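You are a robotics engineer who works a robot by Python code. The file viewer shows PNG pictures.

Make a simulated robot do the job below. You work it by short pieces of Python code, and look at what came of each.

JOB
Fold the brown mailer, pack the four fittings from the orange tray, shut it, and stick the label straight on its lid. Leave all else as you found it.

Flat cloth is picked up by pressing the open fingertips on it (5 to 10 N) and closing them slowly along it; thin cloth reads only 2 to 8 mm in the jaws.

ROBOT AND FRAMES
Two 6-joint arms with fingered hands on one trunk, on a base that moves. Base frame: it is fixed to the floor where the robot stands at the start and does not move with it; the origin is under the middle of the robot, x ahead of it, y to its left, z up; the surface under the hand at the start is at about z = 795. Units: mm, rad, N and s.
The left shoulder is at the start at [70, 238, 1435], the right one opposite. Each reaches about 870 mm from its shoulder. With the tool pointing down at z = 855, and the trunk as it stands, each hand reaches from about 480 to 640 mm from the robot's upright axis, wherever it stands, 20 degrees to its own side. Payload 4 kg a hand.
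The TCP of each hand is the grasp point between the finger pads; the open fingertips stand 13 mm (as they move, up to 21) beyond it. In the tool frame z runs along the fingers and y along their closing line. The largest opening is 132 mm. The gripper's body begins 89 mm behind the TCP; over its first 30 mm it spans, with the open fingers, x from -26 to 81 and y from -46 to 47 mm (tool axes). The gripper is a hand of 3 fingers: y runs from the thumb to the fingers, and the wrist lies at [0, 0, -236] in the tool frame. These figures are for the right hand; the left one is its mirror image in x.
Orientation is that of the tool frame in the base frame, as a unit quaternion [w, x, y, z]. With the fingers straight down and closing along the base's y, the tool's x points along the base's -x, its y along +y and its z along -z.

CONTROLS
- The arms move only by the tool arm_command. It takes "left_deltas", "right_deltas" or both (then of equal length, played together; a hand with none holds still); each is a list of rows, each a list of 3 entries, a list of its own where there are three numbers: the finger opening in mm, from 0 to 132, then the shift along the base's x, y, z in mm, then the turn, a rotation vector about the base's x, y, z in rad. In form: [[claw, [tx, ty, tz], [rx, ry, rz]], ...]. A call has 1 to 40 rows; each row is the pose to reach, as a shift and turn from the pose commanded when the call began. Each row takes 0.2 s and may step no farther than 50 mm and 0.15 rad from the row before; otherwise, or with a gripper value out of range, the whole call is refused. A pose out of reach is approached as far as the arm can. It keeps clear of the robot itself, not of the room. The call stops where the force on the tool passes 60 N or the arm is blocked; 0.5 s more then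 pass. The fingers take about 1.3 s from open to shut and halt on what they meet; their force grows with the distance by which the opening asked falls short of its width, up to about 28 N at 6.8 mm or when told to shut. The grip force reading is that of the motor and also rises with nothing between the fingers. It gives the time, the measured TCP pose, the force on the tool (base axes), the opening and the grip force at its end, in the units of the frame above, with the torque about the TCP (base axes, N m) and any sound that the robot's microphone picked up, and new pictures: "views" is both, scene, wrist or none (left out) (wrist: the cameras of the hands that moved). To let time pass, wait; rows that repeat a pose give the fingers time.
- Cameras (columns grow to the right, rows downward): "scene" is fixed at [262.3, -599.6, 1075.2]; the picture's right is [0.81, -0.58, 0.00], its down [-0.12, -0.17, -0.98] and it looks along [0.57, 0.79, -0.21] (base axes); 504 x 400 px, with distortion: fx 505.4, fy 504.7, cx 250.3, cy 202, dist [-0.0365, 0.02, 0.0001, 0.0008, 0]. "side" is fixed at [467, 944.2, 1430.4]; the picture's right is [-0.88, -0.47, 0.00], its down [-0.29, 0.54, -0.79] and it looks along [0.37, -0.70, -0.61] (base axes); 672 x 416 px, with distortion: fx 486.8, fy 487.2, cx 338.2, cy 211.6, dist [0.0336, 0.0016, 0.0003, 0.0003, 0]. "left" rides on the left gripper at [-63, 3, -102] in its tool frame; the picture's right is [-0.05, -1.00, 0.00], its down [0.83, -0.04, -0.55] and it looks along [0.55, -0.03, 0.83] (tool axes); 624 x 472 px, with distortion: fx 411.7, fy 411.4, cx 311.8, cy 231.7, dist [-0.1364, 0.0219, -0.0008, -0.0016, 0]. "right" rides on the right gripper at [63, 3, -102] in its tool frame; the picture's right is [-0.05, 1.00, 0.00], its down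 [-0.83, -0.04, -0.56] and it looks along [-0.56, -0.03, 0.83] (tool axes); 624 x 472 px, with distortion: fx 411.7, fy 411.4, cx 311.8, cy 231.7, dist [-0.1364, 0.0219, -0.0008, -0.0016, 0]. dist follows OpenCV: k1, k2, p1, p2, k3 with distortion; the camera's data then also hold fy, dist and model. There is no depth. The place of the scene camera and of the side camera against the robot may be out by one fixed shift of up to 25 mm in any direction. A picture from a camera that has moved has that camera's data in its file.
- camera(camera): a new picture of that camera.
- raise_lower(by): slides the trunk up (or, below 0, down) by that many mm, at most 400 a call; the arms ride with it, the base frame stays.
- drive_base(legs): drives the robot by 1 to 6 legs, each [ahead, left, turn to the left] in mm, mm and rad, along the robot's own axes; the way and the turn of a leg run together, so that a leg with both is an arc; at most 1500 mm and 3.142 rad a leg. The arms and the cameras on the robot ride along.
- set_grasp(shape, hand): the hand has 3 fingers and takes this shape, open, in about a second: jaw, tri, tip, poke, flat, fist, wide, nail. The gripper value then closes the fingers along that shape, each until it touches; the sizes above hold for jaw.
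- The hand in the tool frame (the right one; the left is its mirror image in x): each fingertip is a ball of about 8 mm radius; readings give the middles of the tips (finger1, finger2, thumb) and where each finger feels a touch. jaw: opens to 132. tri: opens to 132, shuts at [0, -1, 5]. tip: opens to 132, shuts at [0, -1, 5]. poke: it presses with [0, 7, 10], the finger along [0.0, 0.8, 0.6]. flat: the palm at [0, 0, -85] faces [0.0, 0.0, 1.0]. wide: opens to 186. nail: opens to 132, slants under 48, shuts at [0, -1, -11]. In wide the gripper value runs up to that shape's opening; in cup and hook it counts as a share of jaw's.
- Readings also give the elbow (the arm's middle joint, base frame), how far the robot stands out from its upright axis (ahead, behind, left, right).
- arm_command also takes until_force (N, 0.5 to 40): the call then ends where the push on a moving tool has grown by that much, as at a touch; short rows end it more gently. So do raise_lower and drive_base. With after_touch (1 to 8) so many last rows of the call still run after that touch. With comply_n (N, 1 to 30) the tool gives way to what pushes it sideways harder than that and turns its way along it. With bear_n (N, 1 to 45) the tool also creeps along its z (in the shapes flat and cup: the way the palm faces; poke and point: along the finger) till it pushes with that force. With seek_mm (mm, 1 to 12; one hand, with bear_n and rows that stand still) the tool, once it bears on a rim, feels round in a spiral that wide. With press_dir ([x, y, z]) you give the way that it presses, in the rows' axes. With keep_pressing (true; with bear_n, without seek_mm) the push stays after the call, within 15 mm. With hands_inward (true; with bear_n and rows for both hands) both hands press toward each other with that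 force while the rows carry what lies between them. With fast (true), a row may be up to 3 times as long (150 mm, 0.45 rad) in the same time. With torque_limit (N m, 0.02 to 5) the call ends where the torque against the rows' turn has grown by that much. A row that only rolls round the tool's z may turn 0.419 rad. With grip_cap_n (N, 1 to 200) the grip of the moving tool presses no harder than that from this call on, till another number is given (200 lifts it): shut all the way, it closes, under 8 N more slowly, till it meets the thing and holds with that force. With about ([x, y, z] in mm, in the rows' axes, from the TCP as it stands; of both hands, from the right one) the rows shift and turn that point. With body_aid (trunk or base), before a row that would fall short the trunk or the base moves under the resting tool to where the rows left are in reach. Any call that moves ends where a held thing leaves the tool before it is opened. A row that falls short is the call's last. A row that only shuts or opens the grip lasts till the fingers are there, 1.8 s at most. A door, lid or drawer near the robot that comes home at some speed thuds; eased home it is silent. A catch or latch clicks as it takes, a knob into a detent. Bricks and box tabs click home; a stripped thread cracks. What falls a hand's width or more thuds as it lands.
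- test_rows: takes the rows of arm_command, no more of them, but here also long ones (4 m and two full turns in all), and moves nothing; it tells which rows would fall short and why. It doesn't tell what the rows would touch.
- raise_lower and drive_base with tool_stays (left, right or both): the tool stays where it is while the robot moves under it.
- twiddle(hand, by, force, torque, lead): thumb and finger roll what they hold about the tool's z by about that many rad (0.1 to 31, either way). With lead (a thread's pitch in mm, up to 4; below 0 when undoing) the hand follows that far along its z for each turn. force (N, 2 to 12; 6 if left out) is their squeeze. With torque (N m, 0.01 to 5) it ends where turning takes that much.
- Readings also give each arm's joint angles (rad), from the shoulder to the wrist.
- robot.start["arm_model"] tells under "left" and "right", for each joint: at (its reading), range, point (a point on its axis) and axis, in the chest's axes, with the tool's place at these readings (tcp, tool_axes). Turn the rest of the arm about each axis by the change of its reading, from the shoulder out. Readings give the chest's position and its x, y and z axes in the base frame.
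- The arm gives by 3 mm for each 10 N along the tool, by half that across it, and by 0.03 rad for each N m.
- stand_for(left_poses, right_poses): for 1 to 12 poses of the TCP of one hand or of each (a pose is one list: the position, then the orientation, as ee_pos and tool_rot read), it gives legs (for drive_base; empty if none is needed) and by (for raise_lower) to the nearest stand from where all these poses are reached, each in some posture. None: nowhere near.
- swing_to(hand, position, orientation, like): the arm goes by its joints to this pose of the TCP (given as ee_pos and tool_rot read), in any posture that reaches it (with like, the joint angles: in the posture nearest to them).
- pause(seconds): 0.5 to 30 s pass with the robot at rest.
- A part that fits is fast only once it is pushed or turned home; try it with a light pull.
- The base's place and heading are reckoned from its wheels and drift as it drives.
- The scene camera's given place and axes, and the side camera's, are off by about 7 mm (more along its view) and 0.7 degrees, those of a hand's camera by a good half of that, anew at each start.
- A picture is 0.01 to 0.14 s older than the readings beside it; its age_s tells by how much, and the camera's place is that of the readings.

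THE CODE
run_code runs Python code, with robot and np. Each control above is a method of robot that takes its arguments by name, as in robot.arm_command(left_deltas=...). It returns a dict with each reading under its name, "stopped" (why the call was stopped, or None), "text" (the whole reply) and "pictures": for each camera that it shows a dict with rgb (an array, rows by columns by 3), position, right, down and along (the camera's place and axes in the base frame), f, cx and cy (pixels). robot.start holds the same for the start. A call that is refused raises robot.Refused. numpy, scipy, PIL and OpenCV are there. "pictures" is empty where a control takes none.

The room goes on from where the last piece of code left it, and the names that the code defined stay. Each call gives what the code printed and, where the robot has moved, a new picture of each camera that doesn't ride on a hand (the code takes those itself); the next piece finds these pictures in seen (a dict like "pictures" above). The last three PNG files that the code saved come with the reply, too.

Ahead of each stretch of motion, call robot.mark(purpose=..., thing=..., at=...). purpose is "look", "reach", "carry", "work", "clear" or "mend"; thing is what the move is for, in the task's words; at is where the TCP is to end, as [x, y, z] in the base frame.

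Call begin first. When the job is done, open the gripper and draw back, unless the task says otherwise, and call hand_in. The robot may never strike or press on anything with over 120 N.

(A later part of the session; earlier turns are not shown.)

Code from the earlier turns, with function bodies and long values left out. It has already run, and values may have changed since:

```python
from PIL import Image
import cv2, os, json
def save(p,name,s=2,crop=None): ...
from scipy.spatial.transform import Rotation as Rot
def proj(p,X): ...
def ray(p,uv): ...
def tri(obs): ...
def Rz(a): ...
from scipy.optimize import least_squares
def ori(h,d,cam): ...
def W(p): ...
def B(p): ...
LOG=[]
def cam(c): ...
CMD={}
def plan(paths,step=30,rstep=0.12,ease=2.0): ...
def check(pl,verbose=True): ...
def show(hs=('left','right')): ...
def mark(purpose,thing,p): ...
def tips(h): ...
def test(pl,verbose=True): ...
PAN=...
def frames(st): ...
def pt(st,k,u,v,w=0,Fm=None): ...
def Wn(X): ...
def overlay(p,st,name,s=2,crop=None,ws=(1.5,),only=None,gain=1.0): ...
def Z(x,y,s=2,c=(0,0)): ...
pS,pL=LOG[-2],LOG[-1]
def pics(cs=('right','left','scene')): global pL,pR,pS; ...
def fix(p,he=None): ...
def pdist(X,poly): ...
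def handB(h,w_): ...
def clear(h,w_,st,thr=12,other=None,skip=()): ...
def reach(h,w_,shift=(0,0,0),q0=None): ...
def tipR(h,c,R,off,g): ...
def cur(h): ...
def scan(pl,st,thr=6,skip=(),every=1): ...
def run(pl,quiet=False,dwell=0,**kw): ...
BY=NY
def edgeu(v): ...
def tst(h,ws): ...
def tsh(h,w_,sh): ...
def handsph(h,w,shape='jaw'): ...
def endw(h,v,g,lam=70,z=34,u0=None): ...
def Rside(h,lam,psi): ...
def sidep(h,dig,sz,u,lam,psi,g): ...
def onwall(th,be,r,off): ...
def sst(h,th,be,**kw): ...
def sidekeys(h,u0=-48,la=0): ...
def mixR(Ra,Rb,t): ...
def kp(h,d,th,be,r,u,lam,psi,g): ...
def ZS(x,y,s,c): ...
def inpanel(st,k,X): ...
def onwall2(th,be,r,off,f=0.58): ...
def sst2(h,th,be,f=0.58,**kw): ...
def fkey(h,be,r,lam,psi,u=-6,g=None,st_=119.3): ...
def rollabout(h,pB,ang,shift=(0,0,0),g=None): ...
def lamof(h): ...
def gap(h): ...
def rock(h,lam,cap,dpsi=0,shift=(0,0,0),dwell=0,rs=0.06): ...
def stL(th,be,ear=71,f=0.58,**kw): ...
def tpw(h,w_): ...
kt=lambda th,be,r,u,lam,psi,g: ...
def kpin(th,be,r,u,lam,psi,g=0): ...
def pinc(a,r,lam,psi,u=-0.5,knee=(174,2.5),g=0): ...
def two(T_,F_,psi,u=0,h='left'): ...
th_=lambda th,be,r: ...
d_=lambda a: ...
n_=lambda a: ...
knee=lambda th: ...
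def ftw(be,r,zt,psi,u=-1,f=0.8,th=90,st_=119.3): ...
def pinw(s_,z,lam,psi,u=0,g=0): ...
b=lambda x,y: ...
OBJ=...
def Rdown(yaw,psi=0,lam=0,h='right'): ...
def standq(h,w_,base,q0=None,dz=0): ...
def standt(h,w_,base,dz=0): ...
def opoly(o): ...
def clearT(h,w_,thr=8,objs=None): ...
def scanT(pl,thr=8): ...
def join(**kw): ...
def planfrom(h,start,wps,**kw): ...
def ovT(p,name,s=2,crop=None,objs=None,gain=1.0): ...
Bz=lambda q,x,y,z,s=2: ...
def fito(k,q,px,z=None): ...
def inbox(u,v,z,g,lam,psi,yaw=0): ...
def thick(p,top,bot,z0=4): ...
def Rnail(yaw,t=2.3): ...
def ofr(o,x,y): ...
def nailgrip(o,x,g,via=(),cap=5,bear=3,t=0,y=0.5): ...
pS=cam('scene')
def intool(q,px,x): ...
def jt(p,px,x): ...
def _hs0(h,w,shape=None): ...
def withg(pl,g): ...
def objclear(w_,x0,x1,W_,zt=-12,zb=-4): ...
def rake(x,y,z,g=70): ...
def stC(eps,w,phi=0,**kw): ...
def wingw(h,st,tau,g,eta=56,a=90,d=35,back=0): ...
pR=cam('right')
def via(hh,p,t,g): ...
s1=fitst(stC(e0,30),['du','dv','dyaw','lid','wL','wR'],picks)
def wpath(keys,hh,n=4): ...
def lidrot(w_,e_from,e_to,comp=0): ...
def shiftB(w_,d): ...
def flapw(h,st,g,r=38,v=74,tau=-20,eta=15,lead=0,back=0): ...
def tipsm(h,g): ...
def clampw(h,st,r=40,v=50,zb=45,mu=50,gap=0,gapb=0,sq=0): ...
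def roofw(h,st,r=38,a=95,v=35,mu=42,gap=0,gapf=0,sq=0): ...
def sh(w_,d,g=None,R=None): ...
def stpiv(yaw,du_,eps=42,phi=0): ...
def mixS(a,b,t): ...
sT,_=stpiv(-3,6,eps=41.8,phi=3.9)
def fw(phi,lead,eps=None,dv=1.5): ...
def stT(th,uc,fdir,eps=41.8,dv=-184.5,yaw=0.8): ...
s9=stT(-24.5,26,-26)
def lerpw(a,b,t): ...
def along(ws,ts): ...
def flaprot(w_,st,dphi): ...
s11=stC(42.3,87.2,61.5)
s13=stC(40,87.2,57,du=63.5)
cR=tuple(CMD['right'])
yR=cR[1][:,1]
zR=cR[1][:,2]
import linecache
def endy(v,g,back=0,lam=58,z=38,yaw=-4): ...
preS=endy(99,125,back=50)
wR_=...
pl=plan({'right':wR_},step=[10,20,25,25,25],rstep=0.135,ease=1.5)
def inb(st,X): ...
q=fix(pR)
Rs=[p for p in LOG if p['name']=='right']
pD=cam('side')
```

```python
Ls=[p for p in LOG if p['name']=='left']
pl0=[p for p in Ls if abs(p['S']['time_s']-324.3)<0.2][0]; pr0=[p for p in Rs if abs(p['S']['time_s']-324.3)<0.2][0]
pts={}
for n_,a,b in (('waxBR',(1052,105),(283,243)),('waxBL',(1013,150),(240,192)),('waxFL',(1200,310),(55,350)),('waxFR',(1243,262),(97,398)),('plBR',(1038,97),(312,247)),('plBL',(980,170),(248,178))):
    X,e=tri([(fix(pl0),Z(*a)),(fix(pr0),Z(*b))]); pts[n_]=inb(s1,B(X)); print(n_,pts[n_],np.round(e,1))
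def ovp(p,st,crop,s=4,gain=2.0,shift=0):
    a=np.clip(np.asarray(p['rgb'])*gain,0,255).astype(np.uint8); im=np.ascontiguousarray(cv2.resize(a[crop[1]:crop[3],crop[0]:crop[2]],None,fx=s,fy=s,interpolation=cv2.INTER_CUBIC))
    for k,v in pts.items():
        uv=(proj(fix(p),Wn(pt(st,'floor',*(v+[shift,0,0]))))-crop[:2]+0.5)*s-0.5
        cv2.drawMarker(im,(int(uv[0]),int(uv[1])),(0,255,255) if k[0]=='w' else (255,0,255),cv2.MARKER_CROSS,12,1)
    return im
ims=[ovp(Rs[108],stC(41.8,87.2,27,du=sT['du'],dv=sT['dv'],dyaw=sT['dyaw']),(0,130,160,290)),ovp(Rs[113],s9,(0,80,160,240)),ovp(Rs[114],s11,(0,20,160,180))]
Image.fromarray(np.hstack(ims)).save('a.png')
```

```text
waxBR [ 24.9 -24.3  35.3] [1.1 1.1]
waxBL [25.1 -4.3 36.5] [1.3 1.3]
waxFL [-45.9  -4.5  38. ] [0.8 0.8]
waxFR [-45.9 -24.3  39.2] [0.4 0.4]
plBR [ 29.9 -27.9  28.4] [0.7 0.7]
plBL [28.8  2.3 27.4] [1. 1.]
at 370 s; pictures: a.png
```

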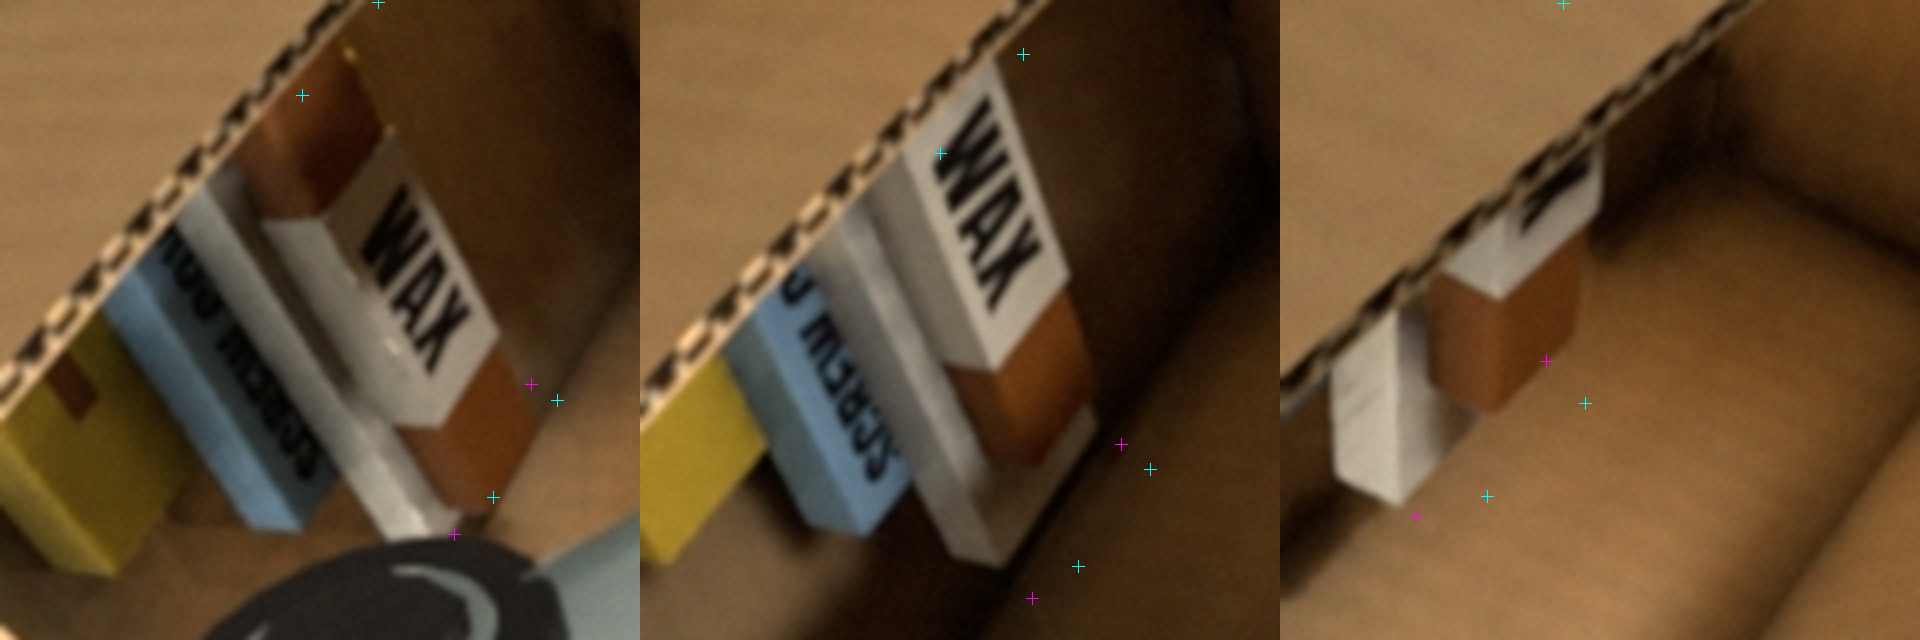

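```python
def onbox(p,st,px,z):
    R,t=frames(st)['floor']; q=fix(p); o=R.T@(B(q['position'])-t); d=R.T@(Rz(BY).T@ray(q,px)); return (o+d*(z-o[2])/d[2]).round(1)
sA=stC(41.8,87.2,27,du=sT['du'],dv=sT['dv'],dyaw=sT['dyaw'])
for nm_,p,st,c,x0,ps in (('before',Rs[108],sA,(0,130),0,dict(sleeveBR=(440,425),sleeveBL=(499,334),waxBR=(485,515),waxBL=(540,425),scr=(298,532))),
    ('tilted',Rs[113],s9,(0,80),640,dict(sleeveBR=(997,368),sleeveBL=(1070,277),waxBR=(1035,468),waxBL=(1100,385),plBR=(1000,567),scr=(866,537))),
    ('after',Rs[114],s11,(0,20),1280,dict(sleeveBR=(1502,296),sleeveBL=(1603,205),waxBR=(1493,412),waxBL=(1577,335),plBR=(1397,503)))):
    print(nm_,{k:onbox(p,st,ZS(x-x0,y,4,c),{'p':27.5,'w':36,'s':36}[k[0]] if k!='scr' else 20).tolist() for k,(x,y) in ps.items()})
ims=[cv2.resize(np.clip(np.asarray(Rs[i]['rgb'])[0:200,0:200]*2.5,0,255).astype(np.uint8),None,fx=3,fy=3,interpolation=cv2.INTER_CUBIC) for i in (114,115,116)]
Image.fromarray(np.hstack(ims)).save('a.png')
save(np.clip(np.asarray(pS['rgb'])*1.8,0,255),'b.png',s=10,crop=(140,165,210,250))
```

```text
before {'sleeveBR': [6.9, -27.0, 36.0], 'sleeveBL': [7.0, -8.6, 36.0], 'waxBR': [24.5, -28.0, 36.0], 'waxBL': [25.1, -9.5, 36.0], 'scr': [12.1, -43.6, 20.0]}
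tilted {'sleeveBR': [-13.8, -24.8, 36.0], 'sleeveBL': [-13.4, -6.6, 36.0], 'waxBR': [3.6, -25.3, 36.0], 'waxBL': [4.6, -8.0, 36.0], 'plBR': [20.9, -30.0, 27.5], 'scr': [4.6, -41.1, 20.0]}
after {'sleeveBR': [-8.4, -24.8, 36.0], 'sleeveBL': [-7.8, -5.1, 36.0], 'waxBR': [9.0, -25.2, 36.0], 'waxBL': [10.7, -7.6, 36.0], 'plBR': [25.7, -30.3, 27.5]}
at 370 s; pictures: a.png, b.png
```

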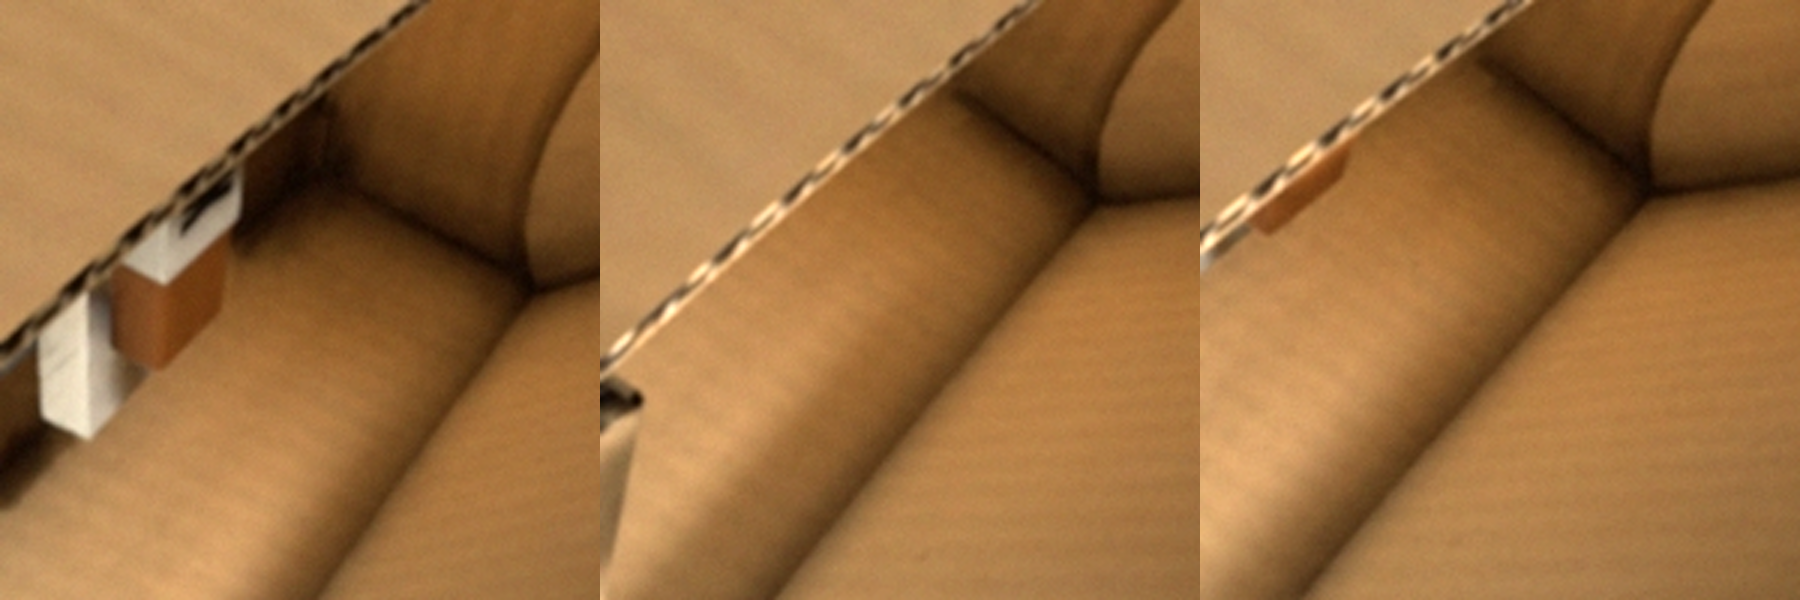

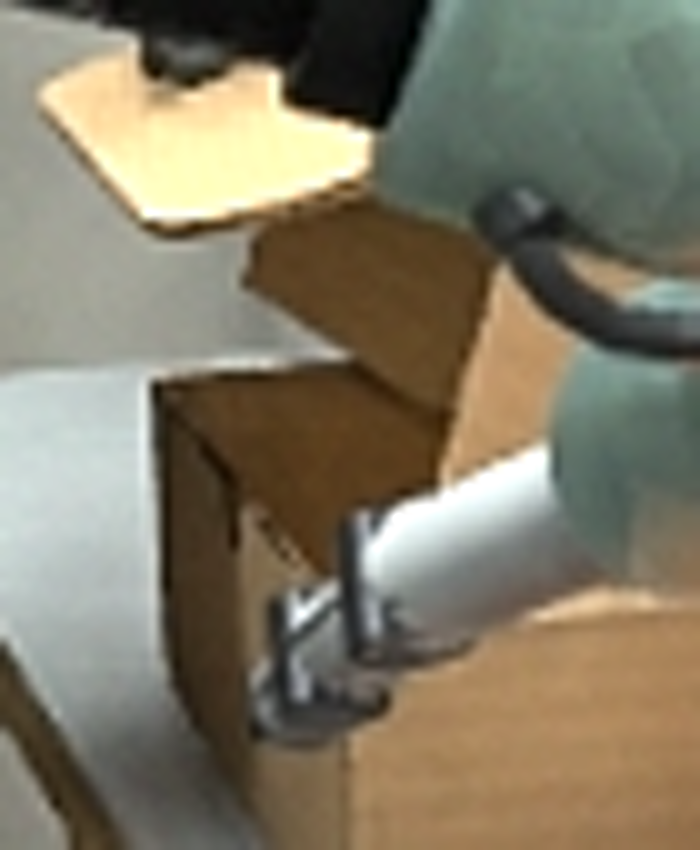

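```python
from scipy.optimize import minimize
s14=stC(39,87.2,57,du=63.0); print(inpanel(s14,'flap',tips('left'))[2],inpanel(s14,'lid',tips('left'))[1])
Fm14=frames(s14); XL,rL,_=handB('left',cur('left'))
def dist_all(w_,Fm=Fm14):
    X,r,nm=handB('right',w_); out={}
    for k in ('F','Bk','lid','flap','wR','wL','oR','tR','iR','eFR'):
        R,t=Fm[k]; d=pdist((X-t)@R,PAN[k][3])-r; i=d.argmin(); out[k]=(d[i],nm[i])
    d=X[:,2]-r-18; i=d.argmin(); out['low']=(d[i],nm[i])
    D=np.linalg.norm(X[:,None]-XL[None],axis=-1)-r[:,None]-rL[None]; out['L']=(D.min()-10,nm[np.unravel_index(D.argmin(),D.shape)[0]])
    return out
def probe(yaw,pit,roll,g,u,v=-15,z=48,dig=2):
    d=np.array([np.cos(np.radians(pit))*np.cos(np.radians(yaw)),np.cos(np.radians(pit))*np.sin(np.radians(yaw)),-np.sin(np.radians(pit))])
    R=ori('right',d,(0,0,1))@Rz(np.radians(roll)); return tipR('right',pt(s14,'floor',u,v,z-1.5,Fm14),R,tipsm('right',g)[dig],g)
def score(x,dig=2):
    g=float(np.clip(x[3],0,132)); m=99
    for u in (x[4],x[4]+17):
        w_=probe(x[0],x[1],x[2],g,u,dig=dig); m=min(m,min(v[0] for v in dist_all(w_).values()))
    wr=B(w_[0]-236*w_[1][:,2]); return -m+max(0,wr[1]+388)*0.5+max(0,-48-x[4])+max(0,x[4]+12)
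rng=np.random.default_rng(0); res=[]
for dig in (2,1,0):
  for k in range(7):
    x0=[rng.uniform(25,70),rng.uniform(15,45),rng.uniform(-90,90),rng.uniform(40,132),-35]
    s=minimize(score,x0,args=(dig,),method='Nelder-Mead',options=dict(maxfev=350,initial_simplex=np.vstack([x0,x0+np.diag([12,10,25,-25,8])])))
    res.append((round(s.fun,1),dig,s.x.round()))
for r_ in sorted(res,key=lambda a:a[0])[:10]: print(r_)
```

```text
[290.   32.4  -9.6] [174.6  40.4  -9. ]
(np.float64(-4.1), 1, array([ 68.,  25., -24.,  56., -48.]))
(np.float64(-4.0), 1, array([ 69.,  25., -20.,  74., -37.]))
(np.float64(-4.0), 1, array([ 68.,  25., -22.,  64., -42.]))
(np.float64(-2.9), 1, array([ 75.,  25.,  -9., 100., -28.]))
(np.float64(2.7), 0, array([ 51.,  11., 165., 120., -30.]))
(np.float64(5.3), 2, array([ 54.,  20., -12., 106., -20.]))
(np.float64(5.4), 2, array([ 55.,  21., -14., 109., -31.]))
(np.float64(7.1), 1, array([ 70.,   3., 104., 109., -33.]))
(np.float64(8.2), 0, array([ 56.,  21., -37.,  19., -48.]))
(np.float64(8.3), 0, array([ 62.,  16.,  -1.,  44., -44.]))
at 370 s; pictures: none, as the robot has not moved
```

```python
for fun,dig,x in sorted(res,key=lambda a:a[0])[:6]:
    for u in (x[4],x[4]+17):
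        w_=probe(x[0],x[1],x[2],float(np.clip(x[3],0,132)),u,dig=dig); print(dig,x,u,{k:(round(v[0]),v[1]) for k,v in dist_all(w_).items() if v[0]<12},B(w_[0]-236*w_[1][:,2]).round())
res2=[]
s14b=stC(39,87.2,38,du=63.0); Fm_old=Fm14; Fmb=frames(s14b)
def score2(x,dig,Fm):
    g=float(np.clip(x[3],0,132)); m=99
    for u in (x[4],x[4]+15):
        w_=probe(x[0],x[1],x[2],g,u,v=-18,dig=dig); m=min(m,min(v[0] for v in dist_all(w_,Fm).values()))
    wr=B(w_[0]-236*w_[1][:,2]); return -m+max(0,wr[1]+385)*0.5+max(0,-52-x[4])+max(0,x[4]+10)
for nm_,Fm in (('now',Fm14),('relaxed',Fmb)):
  res2=[]
  for dig,x0 in ((1,[68,25,-22,64,-42]),(1,[55,35,-30,40,-30]),(1,[80,25,-40,60,-48]),(2,[50,30,-30,110,-25]),(2,[45,25,40,120,-25]),(2,[55,20,80,130,-25]),(1,[50,30,-70,100,-25])):
    x0=np.array(x0,float); s=minimize(score2,x0,args=(dig,Fm),method='Nelder-Mead',options=dict(maxfev=450,initial_simplex=np.vstack([x0,x0+np.diag([8,8,20,-25,8])])))
    print(nm_,round(s.fun,1),dig,s.x.round())
```

```text
1 [ 68.  25. -24.  56. -48.] -48.0 {'F': (4, 'f2_2'), 'flap': (11, 'body'), 'low': (4, 'th_0tip')} [-102. -390.  146.]
1 [ 68.  25. -24.  56. -48.] -31.0 {'F': (10, 'f2_2'), 'flap': (5, 'body'), 'wR': (5, 'f2_2'), 'low': (4, 'th_0tip')} [ -85. -389.  146.]
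1 [ 69.  25. -20.  74. -37.] -37.0 {'F': (4, 'f2_2'), 'flap': (10, 'body'), 'low': (3, 'th_0tip')} [ -96. -389.  146.]
1 [ 69.  25. -20.  74. -37.] -20.0 {'F': (10, 'f2_2'), 'flap': (5, 'body'), 'wR': (4, 'f2_2'), 'oR': (11, 'body'), 'tR': (11, 'body'), 'iR': (12, 'body'), 'low': (3, 'th_0tip')} [ -79. -388.  146.]
1 [ 68.  25. -22.  64. -42.] -42.0 {'F': (4, 'f2_2'), 'flap': (10, 'body'), 'low': (4, 'th_0tip')} [-100. -388.  146.]
1 [ 68.  25. -22.  64. -42.] -25.0 {'F': (10, 'f2_2'), 'flap': (4, 'body'), 'wR': (4, 'f2_2'), 'low': (4, 'th_0tip')} [ -83. -388.  146.]
1 [ 75.  25.  -9. 100. -28.] -28.0 {'F': (3, 'f2_2'), 'flap': (5, 'body')} [ -79. -394.  152.]
1 [ 75.  25.  -9. 100. -28.] -11.0 {'F': (11, 'body'), 'flap': (3, 'body'), 'wR': (3, 'f2_2'), 'oR': (11, 'body'), 'tR': (10, 'body'), 'iR': (11, 'body')} [ -62. -394.  152.]
0 [ 51.  11. 165. 120. -30.] -30.0 {'F': (-2, 'f1_2'), 'wR': (3, 'body'), 'oR': (2, 'f1_2'), 'tR': (-3, 'f1_2'), 'iR': (-3, 'f1_2'), 'eFR': (2, 'f1_2'), 'low': (-2, 'cam')} [ -63. -419.  123.]
0 [ 51.  11. 165. 120. -30.] -13.0 {'F': (12, 'body'), 'wR': (-3, 'f2_2'), 'oR': (2, 'f1_2'), 'tR': (-3, 'f1_2'), 'iR': (-3, 'f1_2'), 'eFR': (2, 'f1_2'), 'low': (-2, 'cam')} [ -46. -419.  123.]
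2 [ 54.  20. -12. 106. -20.] -20.0 {'F': (7, 'th_2'), 'Bk': (-5, 'f2_1'), 'lid': (-4, 'f2_1'), 'flap': (4, 'cam'), 'wR': (-5, 'body'), 'oR': (-3, 'f2_1'), 'tR': (-5, 'f2_1'), 'iR': (-4, 'f2_1'), 'eFR': (10, 'body')} [ -38. -414.  142.]
2 [ 54.  20. -12. 106. -20.] -3.0 {'Bk': (3, 'f2_1'), 'lid': (8, 'f2_1'), 'wR': (-5, 'th_2'), 'oR': (1, 'f2_1'), 'tR': (2, 'f2_1'), 'iR': (6, 'f2_1'), 'eFR': (10, 'body')} [ -21. -414.  142.]
now -5.5 1 [ 63.  24. -26.  42. -48.]
now -3.7 1 [ 68.  26. -18.  85. -29.]
now -2.8 1 [ 77.  29. -19.  81. -47.]
now 3.9 2 [ 54.  13. -20.  93. -19.]
now 8.0 2 [ 48.  25.   8. 107. -21.]
now 8.8 2 [ 68.  26. -23. -21. -48.]
now -5.3 1 [ 65.  25. -26.  47. -48.]
relaxed -5.5 1 [ 70.  29. -18.  75. -41.]
relaxed -4.5 1 [ 71.  28. -18.  80. -39.]
relaxed -5.5 1 [ 72.  32. -17.  60. -51.]
relaxed 3.9 2 [ 54.  13. -20.  93. -19.]
relaxed 8.0 2 [ 48.  25.   8. 107. -21.]
relaxed 8.3 2 [ 72.  25.  -2.  16. -43.]
relaxed -5.7 1 [ 66.  27. -25.  50. -48.]
at 370 s; pictures: none, as the robot has not moved
```

```python
def dist_all(w_,Fm=Fm14):
    X,r,nm=handB('right',w_); out={}
    for k in ('F','Bk','lid','flap','wR','wL','oR','tR','iR','eFR'):
        R,t=Fm[k]; d=pdist((X-t)@R,PAN[k][3])-r; i=d.argmin(); out[k]=(d[i],nm[i])
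    d=X[:,2]-r-np.where(X[:,1]<-325,20,2); i=d.argmin(); out['low']=(d[i],nm[i])
    D=np.linalg.norm(X[:,None]-XL[None],axis=-1)-r[:,None]-rL[None]; out['L']=(D.min()-10,nm[np.unravel_index(D.argmin(),D.shape)[0]])
    return out
def score3(x,u0,tr):
    g=float(np.clip(x[3],0,132)); m=99
    for u,z in ((u0,46),(u0+tr,46),(u0,50)):
        w_=probe(x[0],x[1],x[2],g,u,v=-17,z=z,dig=1); m=min(m,min(v[0] for v in dist_all(w_).values()))
    wr=B(w_[0]-236*w_[1][:,2]); return -m+max(0,wr[1]+385)*0.5
best={}
for u0 in (-46,-40,-34):
    rs=[]
    for x0 in ([63,24,-26,42],[68,27,-20,75],[60,22,-40,50],[72,26,-30,60]):
        x0=np.array(x0,float); s=minimize(score3,x0,args=(u0,13),method='Nelder-Mead',options=dict(maxfev=300,initial_simplex=np.vstack([x0,x0+np.diag([6,5,12,-18])]))); rs.append((s.fun,s.x))
    f,x=min(rs,key=lambda a:a[0]); best[u0]=x; print(u0,round(f,1),x.round(1))
    for u in (u0,u0+13):
        w_=probe(*x,u,v=-17,z=46,dig=1); print('   ',{k:(round(v[0]),v[1]) for k,v in dist_all(w_).items() if v[0]<14},reach('right',w_),tst('right',[w_])[:50])
print(B(w_[0]),(Rz(BY).T@w_[1]).round(2),np.degrees(np.linalg.norm(Rot.from_matrix(w_[1]@CMD['right'][1].T).as_rotvec())))
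```

```text
-46 -6.0 [ 63.6  25.3 -31.4  42.9]
    {'F': (6, 'f2_2'), 'flap': (11, 'body')} ([-0.05, -0.11, 0.0, 1.36, 1.09, -1.03, -0.6], 0, np.float64(0.29)) ok
    {'F': (11, 'th_0tip'), 'flap': (6, 'body'), 'wR': (6, 'f2_2'), 'tR': (14, 'f2_2')} ([-0.01, -0.11, 0.0, 1.31, 1.1, -1.02, -0.6], 0, np.float64(0.29)) ok
-40 -6.0 [ 65.   27.1 -34.3  59.2]
    {'F': (6, 'f2_2'), 'flap': (11, 'body'), 'low': (6, 'th_0tip')} ([-0.04, -0.11, 0.0, 1.35, 1.06, -1.05, -0.64], 0, np.float64(0.29)) ok
    {'F': (10, 'f2_2'), 'flap': (7, 'body'), 'wR': (6, 'f2_2'), 'oR': (13, 'body'), 'tR': (14, 'f2_2'), 'low': (6, 'th_0tip')} ([0.01, -0.11, 0.0, 1.3, 1.06, -1.04, -0.64], 0, np.float64(0.3)) ok
-34 -5.2 [ 67.4  28.3 -28.9  75.7]
    {'F': (5, 'f2_2'), 'flap': (9, 'body'), 'low': (5, 'th_0tip')} ([-0.02, -0.11, 0.0, 1.34, 1.02, -1.09, -0.53], 0, np.float64(0.29)) ok
    {'F': (10, 'f2_2'), 'flap': (5, 'body'), 'wR': (5, 'f2_2'), 'oR': (12, 'body'), 'tR': (13, 'body'), 'iR': (13, 'f2_2'), 'low': (5, 'th_0tip')} ([0.02, -0.11, 0.0, 1.3, 1.03, -1.09, -0.54], 0, np.float64(0.3)) ok
[  -4.25092592 -193.01992917   37.80336824] [[-0.29  0.9   0.34]
 [ 0.57 -0.12  0.81]
 [ 0.77  0.43 -0.47]] 25.5035504162787
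at 370 s; pictures: scene, side
```

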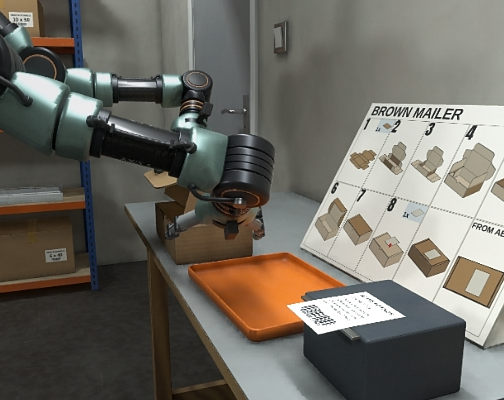

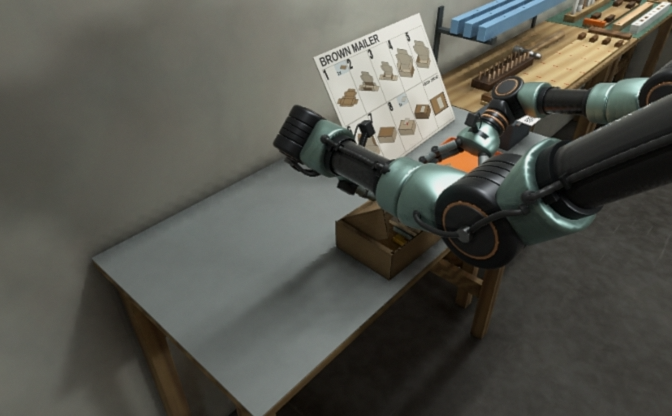

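```python
XP=(64.5,26.5,-33,55)
p0=probe(*XP,-43,v=-17,z=52,dig=1); Rb=Rz(BY).T@p0[1]
def mind(w_): return min(v[0] for v in dist_all(w_).values())
offs=[]; prev=np.zeros(2)
for back in (0,15,30,45,60,80,100):
    f=lambda x:-min(mind(sh(p0,Rb@[x[0],x[1],-back])),16)+0.12*np.linalg.norm(x-prev)
    s=minimize(f,prev,method='Nelder-Mead',options=dict(maxfev=120,initial_simplex=np.vstack([prev,prev+np.diag([6,-6])]))); prev=s.x; w_=sh(p0,Rb@[s.x[0],s.x[1],-back]); offs.append(w_)
    X,_,nm=handB('right',w_)
    print(back,s.x.round(1),B(w_[0]).round(),inb(s14,X[nm.index('f2_0tip')]),{k:(round(v[0]),v[1]) for k,v in dist_all(w_).items() if v[0]<17})
```

```text
0 [-3.2  0.6] [ -15. -196.   43.] [-41.5 -18.9  48.4] {'F': (9, 'f2_2'), 'flap': (9, 'body'), 'wR': (14, 'f2_2'), 'low': (13, 'th_0tip')}
15 [-7.3  1.4] [ -19. -210.   48.] [-45.4 -33.4  52.4] {'F': (7, 'f1_0tip'), 'flap': (7, 'f1_2'), 'wR': (7, 'f2_2'), 'tR': (15, 'f2_2'), 'iR': (16, 'f2_2')}
30 [-6.  -0.4] [ -26. -222.   54.] [-53.3 -44.5  59.2] {'F': (4, 'f2_0tip'), 'flap': (4, 'f1_2'), 'wR': (4, 'f2_2'), 'tR': (16, 'f2_2'), 'iR': (17, 'f2_2')}
45 [-8.9  3.5] [ -28. -236.   61.] [-55.  -58.8  65.6] {'F': (3, 'f2_0tip'), 'flap': (3, 'f1_2'), 'wR': (3, 'f2_1'), 'tR': (16, 'f2_1'), 'iR': (17, 'f2_1')}
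60 [-10.6   4.3] [ -32. -249.   67.] [-59.7 -71.9  71.5] {'F': (3, 'f2_0tip'), 'flap': (3, 'f1_2'), 'wR': (3, 'f2_1'), 'tR': (14, 'f2_1'), 'iR': (15, 'f2_1')}
80 [-13.9   5.8] [ -38. -267.   74.] [-65.2 -90.1  78.6] {'F': (8, 'f2_0tip'), 'flap': (8, 'f1_1'), 'wR': (8, 'f2_0'), 'oR': (15, 'f2_0tip'), 'tR': (11, 'f2_0tip'), 'iR': (11, 'f2_0tip'), 'eFR': (15, 'f2_0tip')}
100 [-13.9  -2.7] [ -53. -282.   78.] [ -80.5 -104.9   83.3] {'F': (16, 'f2_0tip'), 'flap': (16, 'f1_0'), 'oR': (16, 'f2_0tip')}
at 370 s; pictures: none, as the robot has not moved
```

```python
def pw(x): return probe(x[0],x[1],x[2],55,x[3],v=x[4],z=x[5],dig=1)
def cost_pose(x):
    w_=pw(x); ds=np.array([v[0] for v in dist_all(w_).values()]); wr=B(w_[0]-236*w_[1][:,2])
    return np.sum(np.maximum(0,14-ds)**2)+max(0,wr[1]+385)**2*0.5
XA=np.array([64.5,26.5,-33,-41,-17,50.]); XZ=np.array([68,20,-25,-98,-105,100.])
N=7; X0=np.array([XA+(XZ-XA)*t for t in np.linspace(0,1,N+1)]); X0[1:-1,5]+=[6,10,12,10,6,3]
Wt=np.array([1.6,1.6,0.8,1,1,1])
def resid(v):
    Xs=np.vstack([XA,v.reshape(-1,6)]); out=[]
    for i in range(1,len(Xs)):
        for x in (Xs[i],(Xs[i]+Xs[i-1])/2):
            w_=pw(x); ds=np.array([d[0] for d in dist_all(w_).values()]); wr=B(w_[0]-236*w_[1][:,2]); out+=list(np.maximum(0,14-ds))+[0.7*max(0,wr[1]+385)]
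    out+=list((np.diff(Xs,axis=0)*Wt*0.12).ravel())+list((np.diff(Xs,2,axis=0)*Wt*0.2).ravel())+list((Xs[-1]-XZ)*[0.05,0.05,0.05,0.5,0.5,0.2])
    return np.array(out)
import time; t0=time.time()
s=least_squares(resid,X0[1:].ravel(),max_nfev=14,diff_step=1e-3); XS=np.vstack([XA,s.x.reshape(-1,6)]); print(time.time()-t0)
for x in XS: w_=pw(x); print(x.round(),B(w_[0]).round(),{k:(round(v[0]),v[1]) for k,v in dist_all(w_).items() if v[0]<13},round(B(w_[0]-236*w_[1][:,2])[1]))
```

```text
16.85670757293701
[ 64.  26. -33. -41. -17.  50.] [ -14. -194.   44.] {'F': (10, 'f2_2'), 'flap': (8, 'body')} -385
[ 57.  14. -42. -40. -25.  65.] [ -10. -198.   52.] {'F': (12, 'f2_2'), 'flap': (12, 'f1_2')} -390
[ 50.   5. -31. -47. -42.  75.] [ -16. -208.   67.] {'F': (11, 'f2_1'), 'flap': (9, 'f1_2'), 'wR': (12, 'f2_2')} -389
[ 47.   0. -11. -64. -69.  84.] [ -30. -232.   88.] {'F': (12, 'f2_0tip'), 'flap': (10, 'f1_1')} -405
[ 46.  -2.   1. -76. -88.  84.] [ -41. -252.   96.] {'flap': (13, 'f1_0tip')} -421
[ 46.  -2.   4. -85. -98.  86.] [ -50. -263.  100.] {} -432
[  46.   -2.    2.  -92. -103.   91.] [ -57. -268.  104.] {} -439
[  47.   -1.   -1.  -98. -105.   97.] [ -63. -270.  108.] {} -444
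at 370 s; pictures: none, as the robot has not moved
```

```python
cR=tuple(CMD['right']); wE_=pw(XS[5])
wR_=[(W((28,-333,84)),mixR(cR[1],wE_[1],0.3),95),(W((-22,-322,99)),mixR(cR[1],wE_[1],0.7),62),(W((-50,-288,101)),mixR(cR[1],wE_[1],0.95),55),wE_,pw(XS[4]),pw(XS[3])]
pl=plan({'right':wR_},step=[24,24,22,16,13,11],rstep=0.12,ease=1.5)
check(pl); scan(pl,s14,thr=14); print(test(pl))
mark('mend','fittings: wax stick that slid to the front wall',B(pl['right'][-1][0]))
r=run(pl); show(['left'])
pics()
overlay(pR,s14,'a.png',s=2,gain=1.5,only=['F','flap','wR','tR'])
save(pS,'b.png',s=6,crop=(90,130,270,280))
```

```text
right rows 14 min margin 0.34 at 13, err 0.0, max dq 0.16 q [-0.22 -0.06  0.    1.33  1.9  -0.9  -0.79]
right clear: {'flap': (10, 'f1_1', 13), 'F': (12, 'f2_0tip', 11), 'oR': (13, 'f2_1', 11), 'tR': (13, 'f2_1', 11), 'iR': (14, 'f2_1', 12), 'wR': (14, 'f2_1', 13)}
True
stopped: None {'left_touch': [None, [16.3, 56.9, 14.3], [3.9, -53.2, 8.2]]}
t 372.7
right B [ -30.5 -231.6   87.1] cmd [ -30.4 -232.3   88.4] z [ 0.68  0.74 -0.01] F [ 0.5 -0.5 -1.3] w 53.8 gf 0.0
left B [  50.4 -149.4  128.4] cmd [  50.4 -149.4  127.8] z [-0.22 -0.7  -0.68] F [-0.6 -0.7  3.2] w 93.0 gf 1.1
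at 373 s; pictures: scene, side, a.png, b.png
```

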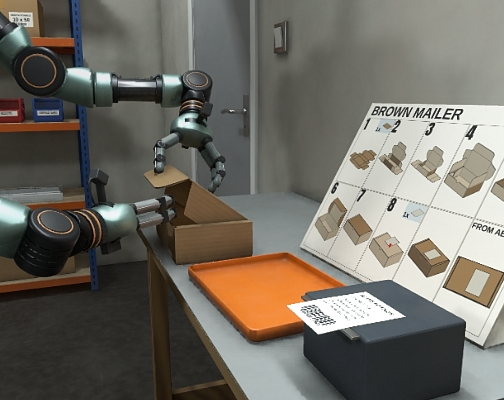

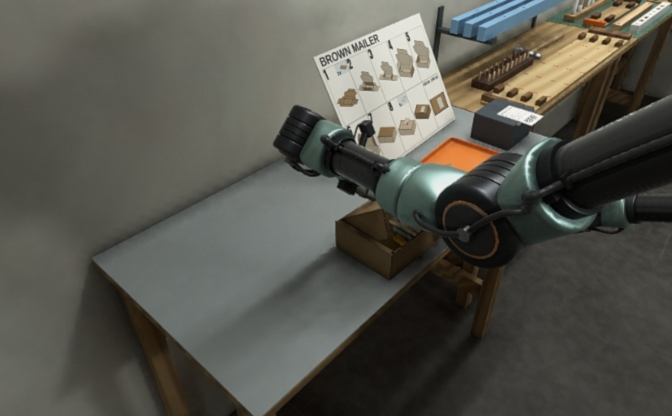

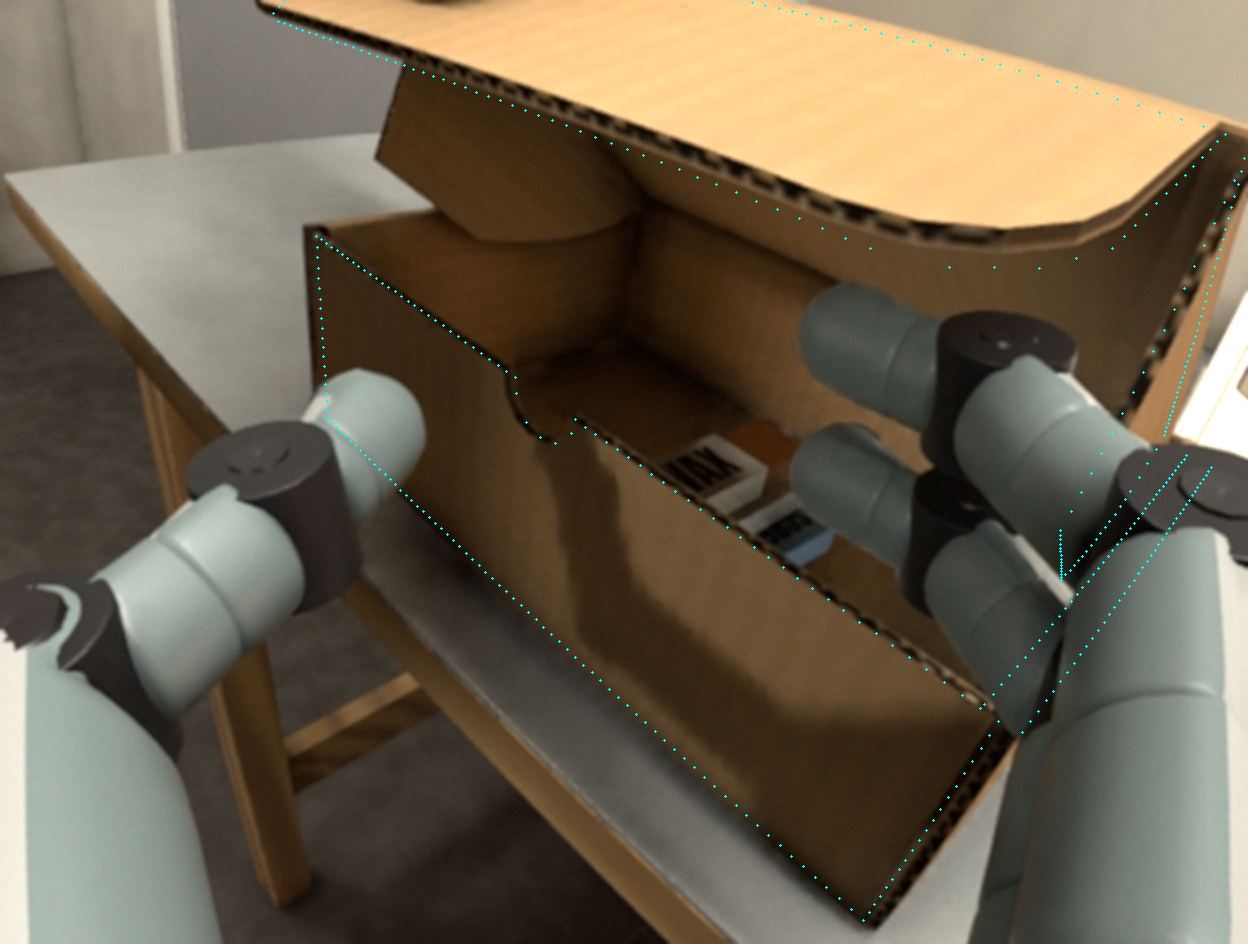

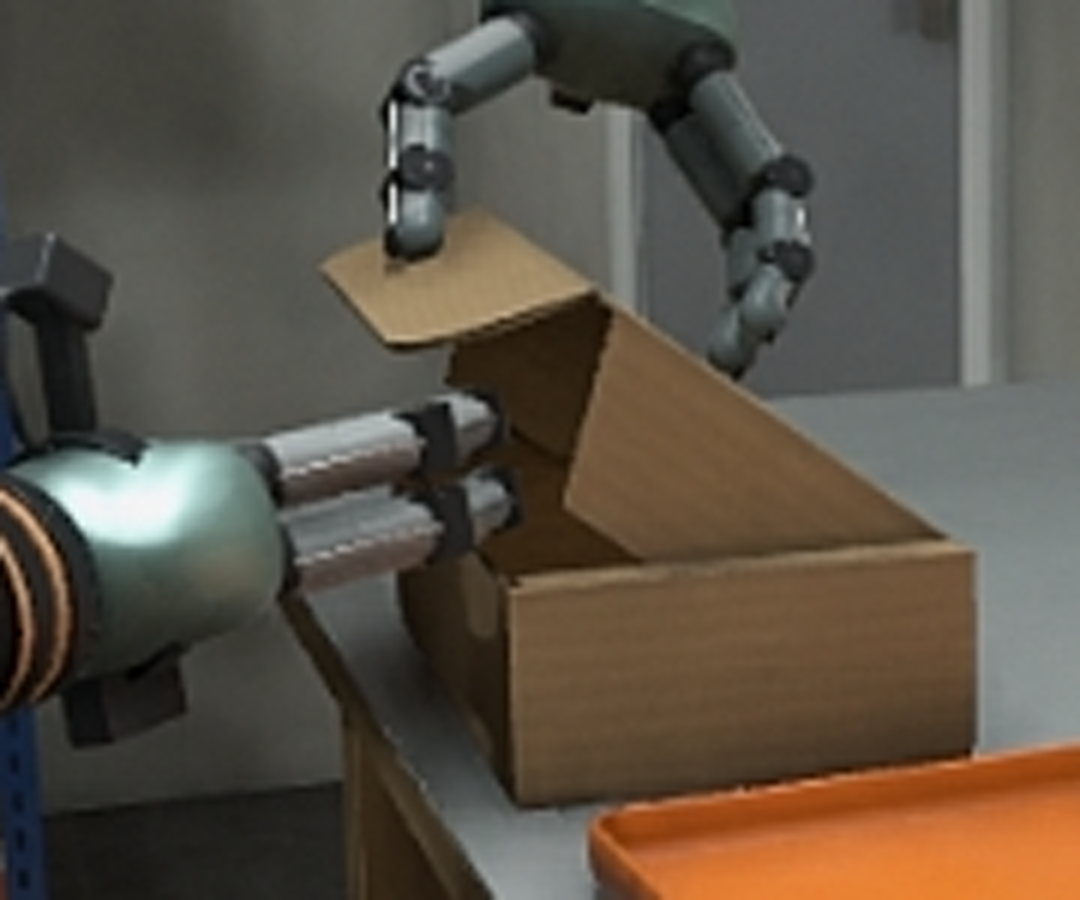

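```python
for k,px in dict(sleeveBL=(712,433),sleeveBR=(767,468),waxBL=(754,420)).items(): print(k,onbox(pR,s14,Z(*px),36.5))
X,e=tri([(fix(pR),Z(767,468)),(fix(Rs[114]),ZS(1502-1280,296,4,(0,20)))]); print(inb(s14,B(X)),e)
pl=plan({'right':[pw(XS[2]),pw(XS[1]),pw(XA+[0,0,0,0,0,3])]},step=10,rstep=0.10,ease=1.5)
check(pl); scan(pl,s14,thr=14)
mark('mend','fittings: wax stick that slid to the front wall',B(pl['right'][-1][0]))
r=run(pl,until_force=5); show(['left'])
pics(); print([inb(s14,t) for t in tips('right')])
overlay(pR,s14,'a.png',s=2,gain=1.8,only=['F','flap','wR','tR'])
save(pS,'b.png',s=6,crop=(90,130,270,280))
```

```text
sleeveBL [-7.8 -3.9 36.5]
sleeveBR [ -7.8 -23.1  36.5]
waxBL [ 8.4 -5.7 36.5]
[ -3.9 -21.   33.8] [0.07429698951947032, 0.07429698951951602]
right rows 11 min margin 0.29 at 10, err 0.0, max dq 0.16 q [-0.05 -0.11  0.    1.38  1.05 -1.05 -0.59]
right clear: {'F': (10, 'f2_0tip', 0), 'flap': (6, 'body', 10), 'wR': (11, 'f2_2', 4), 'oR': (13, 'f2_2', 1), 'tR': (12, 'f2_2', 2), 'iR': (13, 'f2_1', 1)}
stopped: None {'left_touch': [None, [16.1, 57.0, 13.6], [2.9, -54.4, 8.1]]}
t 376.2
right B [ -13.4 -194.7   48. ] cmd [ -14.5 -193.9   46.6] z [ 0.39  0.81 -0.45] F [0.2 0.1 0.6] w 53.8 gf 0.3
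left B [  50.5 -149.4  128.3] cmd [  50.7 -149.4  127.8] z [-0.22 -0.7  -0.68] F [-1.6 -0.4  2.4] w 93.0 gf 0.3
[array([-48.3,  -4. ,  70.7]), array([-40.7, -17.4,  52.1]), array([-105.6,   -0.6,   27.2])]
at 376 s; pictures: scene, side, a.png, b.png
```

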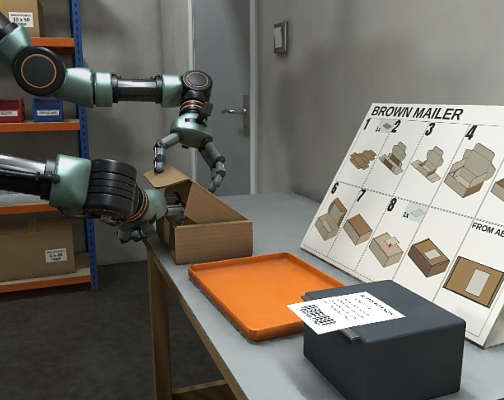

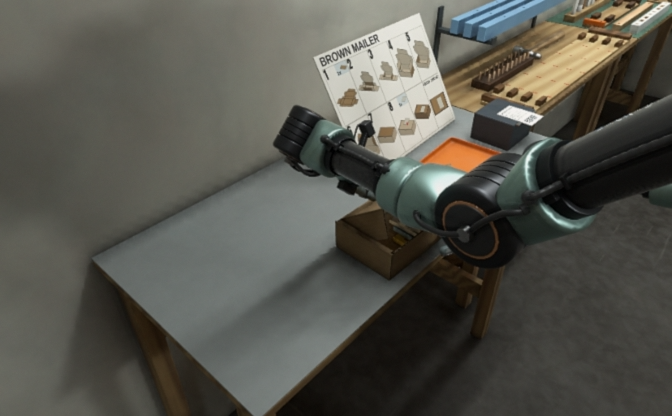

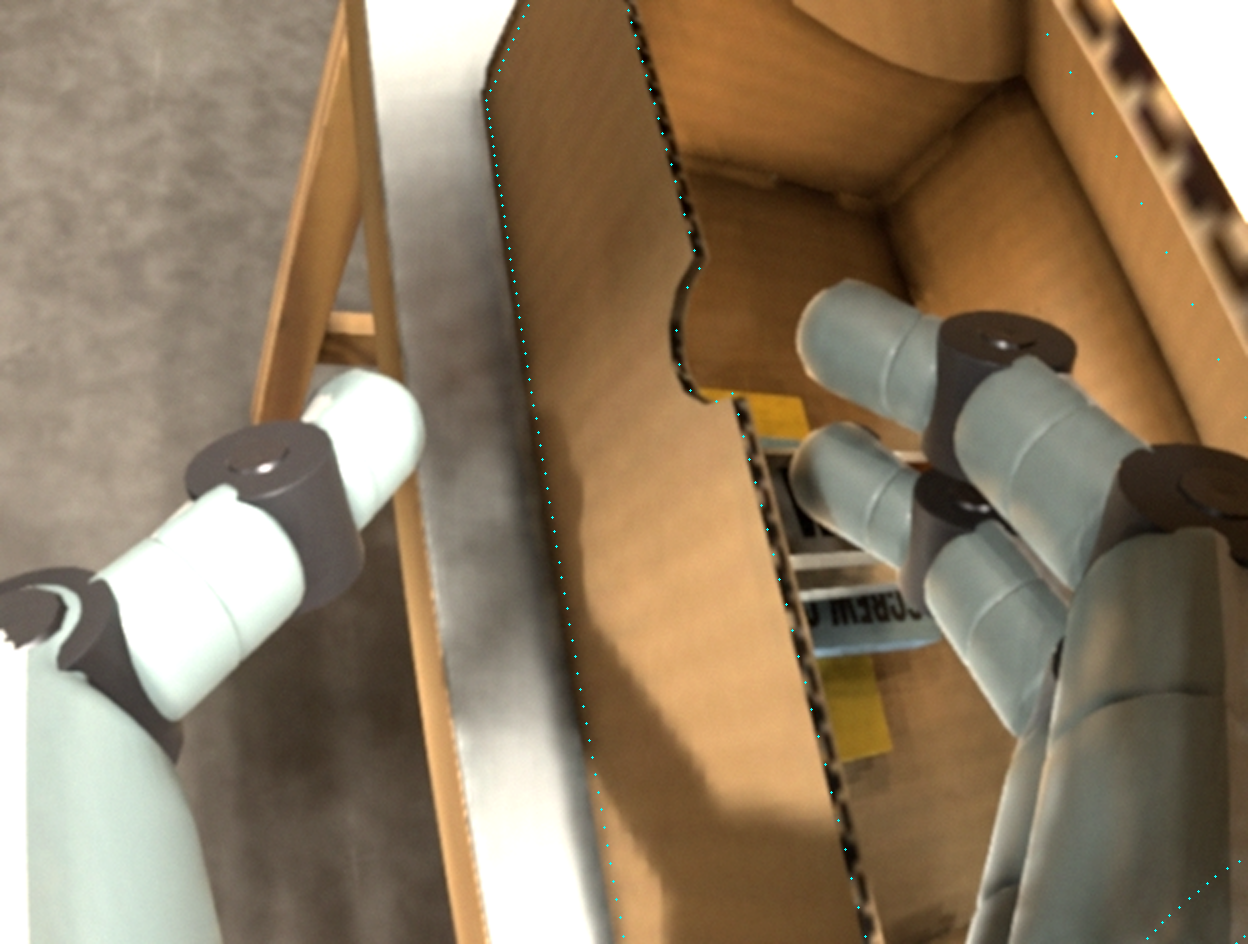

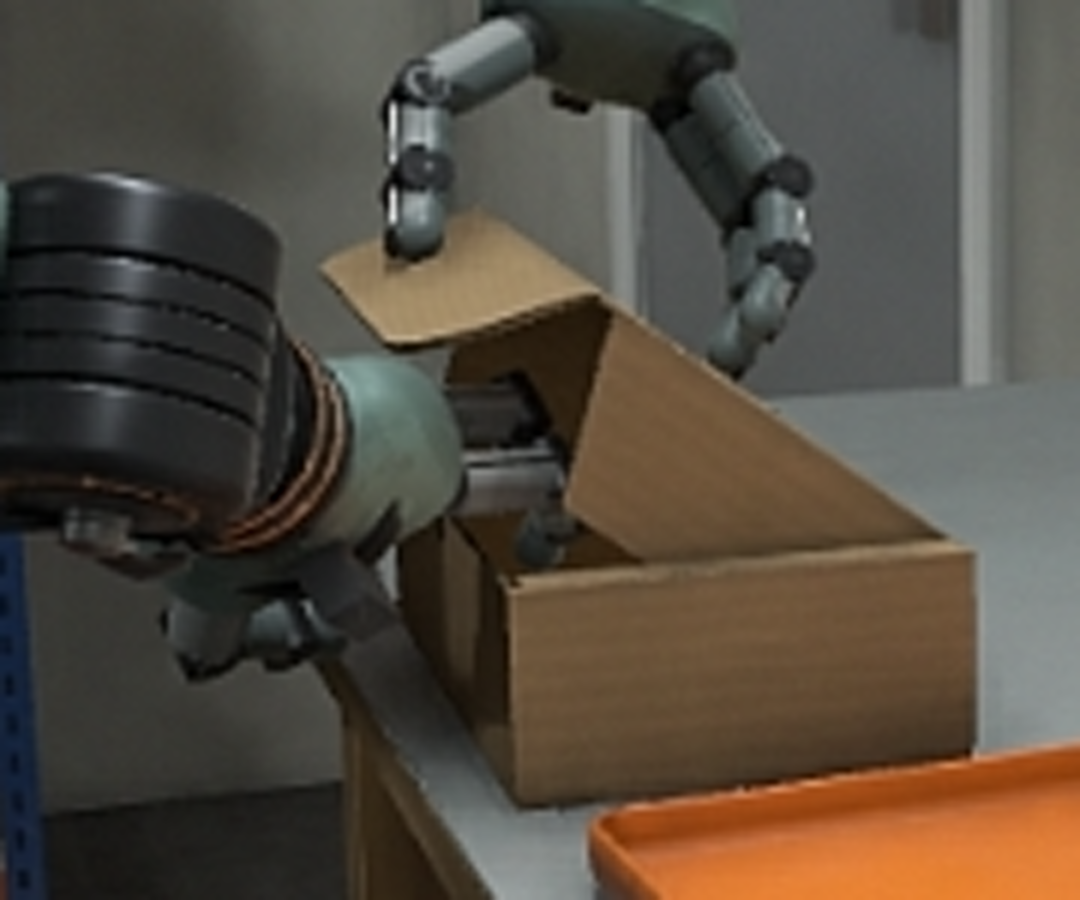

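```python
cR=tuple(CMD['right'])
pl={'right':[sh(cR,(-0.3*k,min(3,1.0*k),-2.0*k)) for k in range(1,7)]}
mark('mend','fittings: draw the wax stick back from the front wall',B(pl['right'][-1][0]))
r=run(pl,until_force=2.0); print(r.get('right_touch'),[inb(s14,t) for t in tips('right')])
print({k:(round(v[0]),v[1]) for k,v in dist_all(cur('right')).items() if v[0]<14})
pR=cam('right'); save(np.clip(np.asarray(pR['rgb'])*1.8,0,255),'a.png',s=4,crop=(330,160,560,400))
```

```text
stopped: stopped in row 6 (right hand): the force on the tool changed by as much as was asked; the commanded pose now lies on the row's line, as far along as the tool got {'left_touch': [None, [16.1, 57.2, 13.6], [4.1, -53.4, 8.1]], 'right_touch': [None, [-17.6, 34.9, 11.5], None], 'stopped in row 6 (right hand)': "the force on the tool changed by as much as was asked; the commanded pose now lies on the row's line, as far along as the tool got"}
t 377.9
right B [ -14.9 -190.    38.9] cmd [ -15.2 -191.7   36. ] z [ 0.39  0.81 -0.45] F [-0.2 -0.1  1.7] w 54.1 gf 0.1
[None, [-17.6, 34.9, 11.5], None] [array([-49.7,   0.7,  61.6]), array([-41.7, -11.9,  43.6]), array([-107.1,    4.1,   18.1])]
{'F': (5, 'f2_2'), 'flap': (10, 'body'), 'low': (9, 'th_0tip')}
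at 378 s; pictures: scene, side, a.png
```

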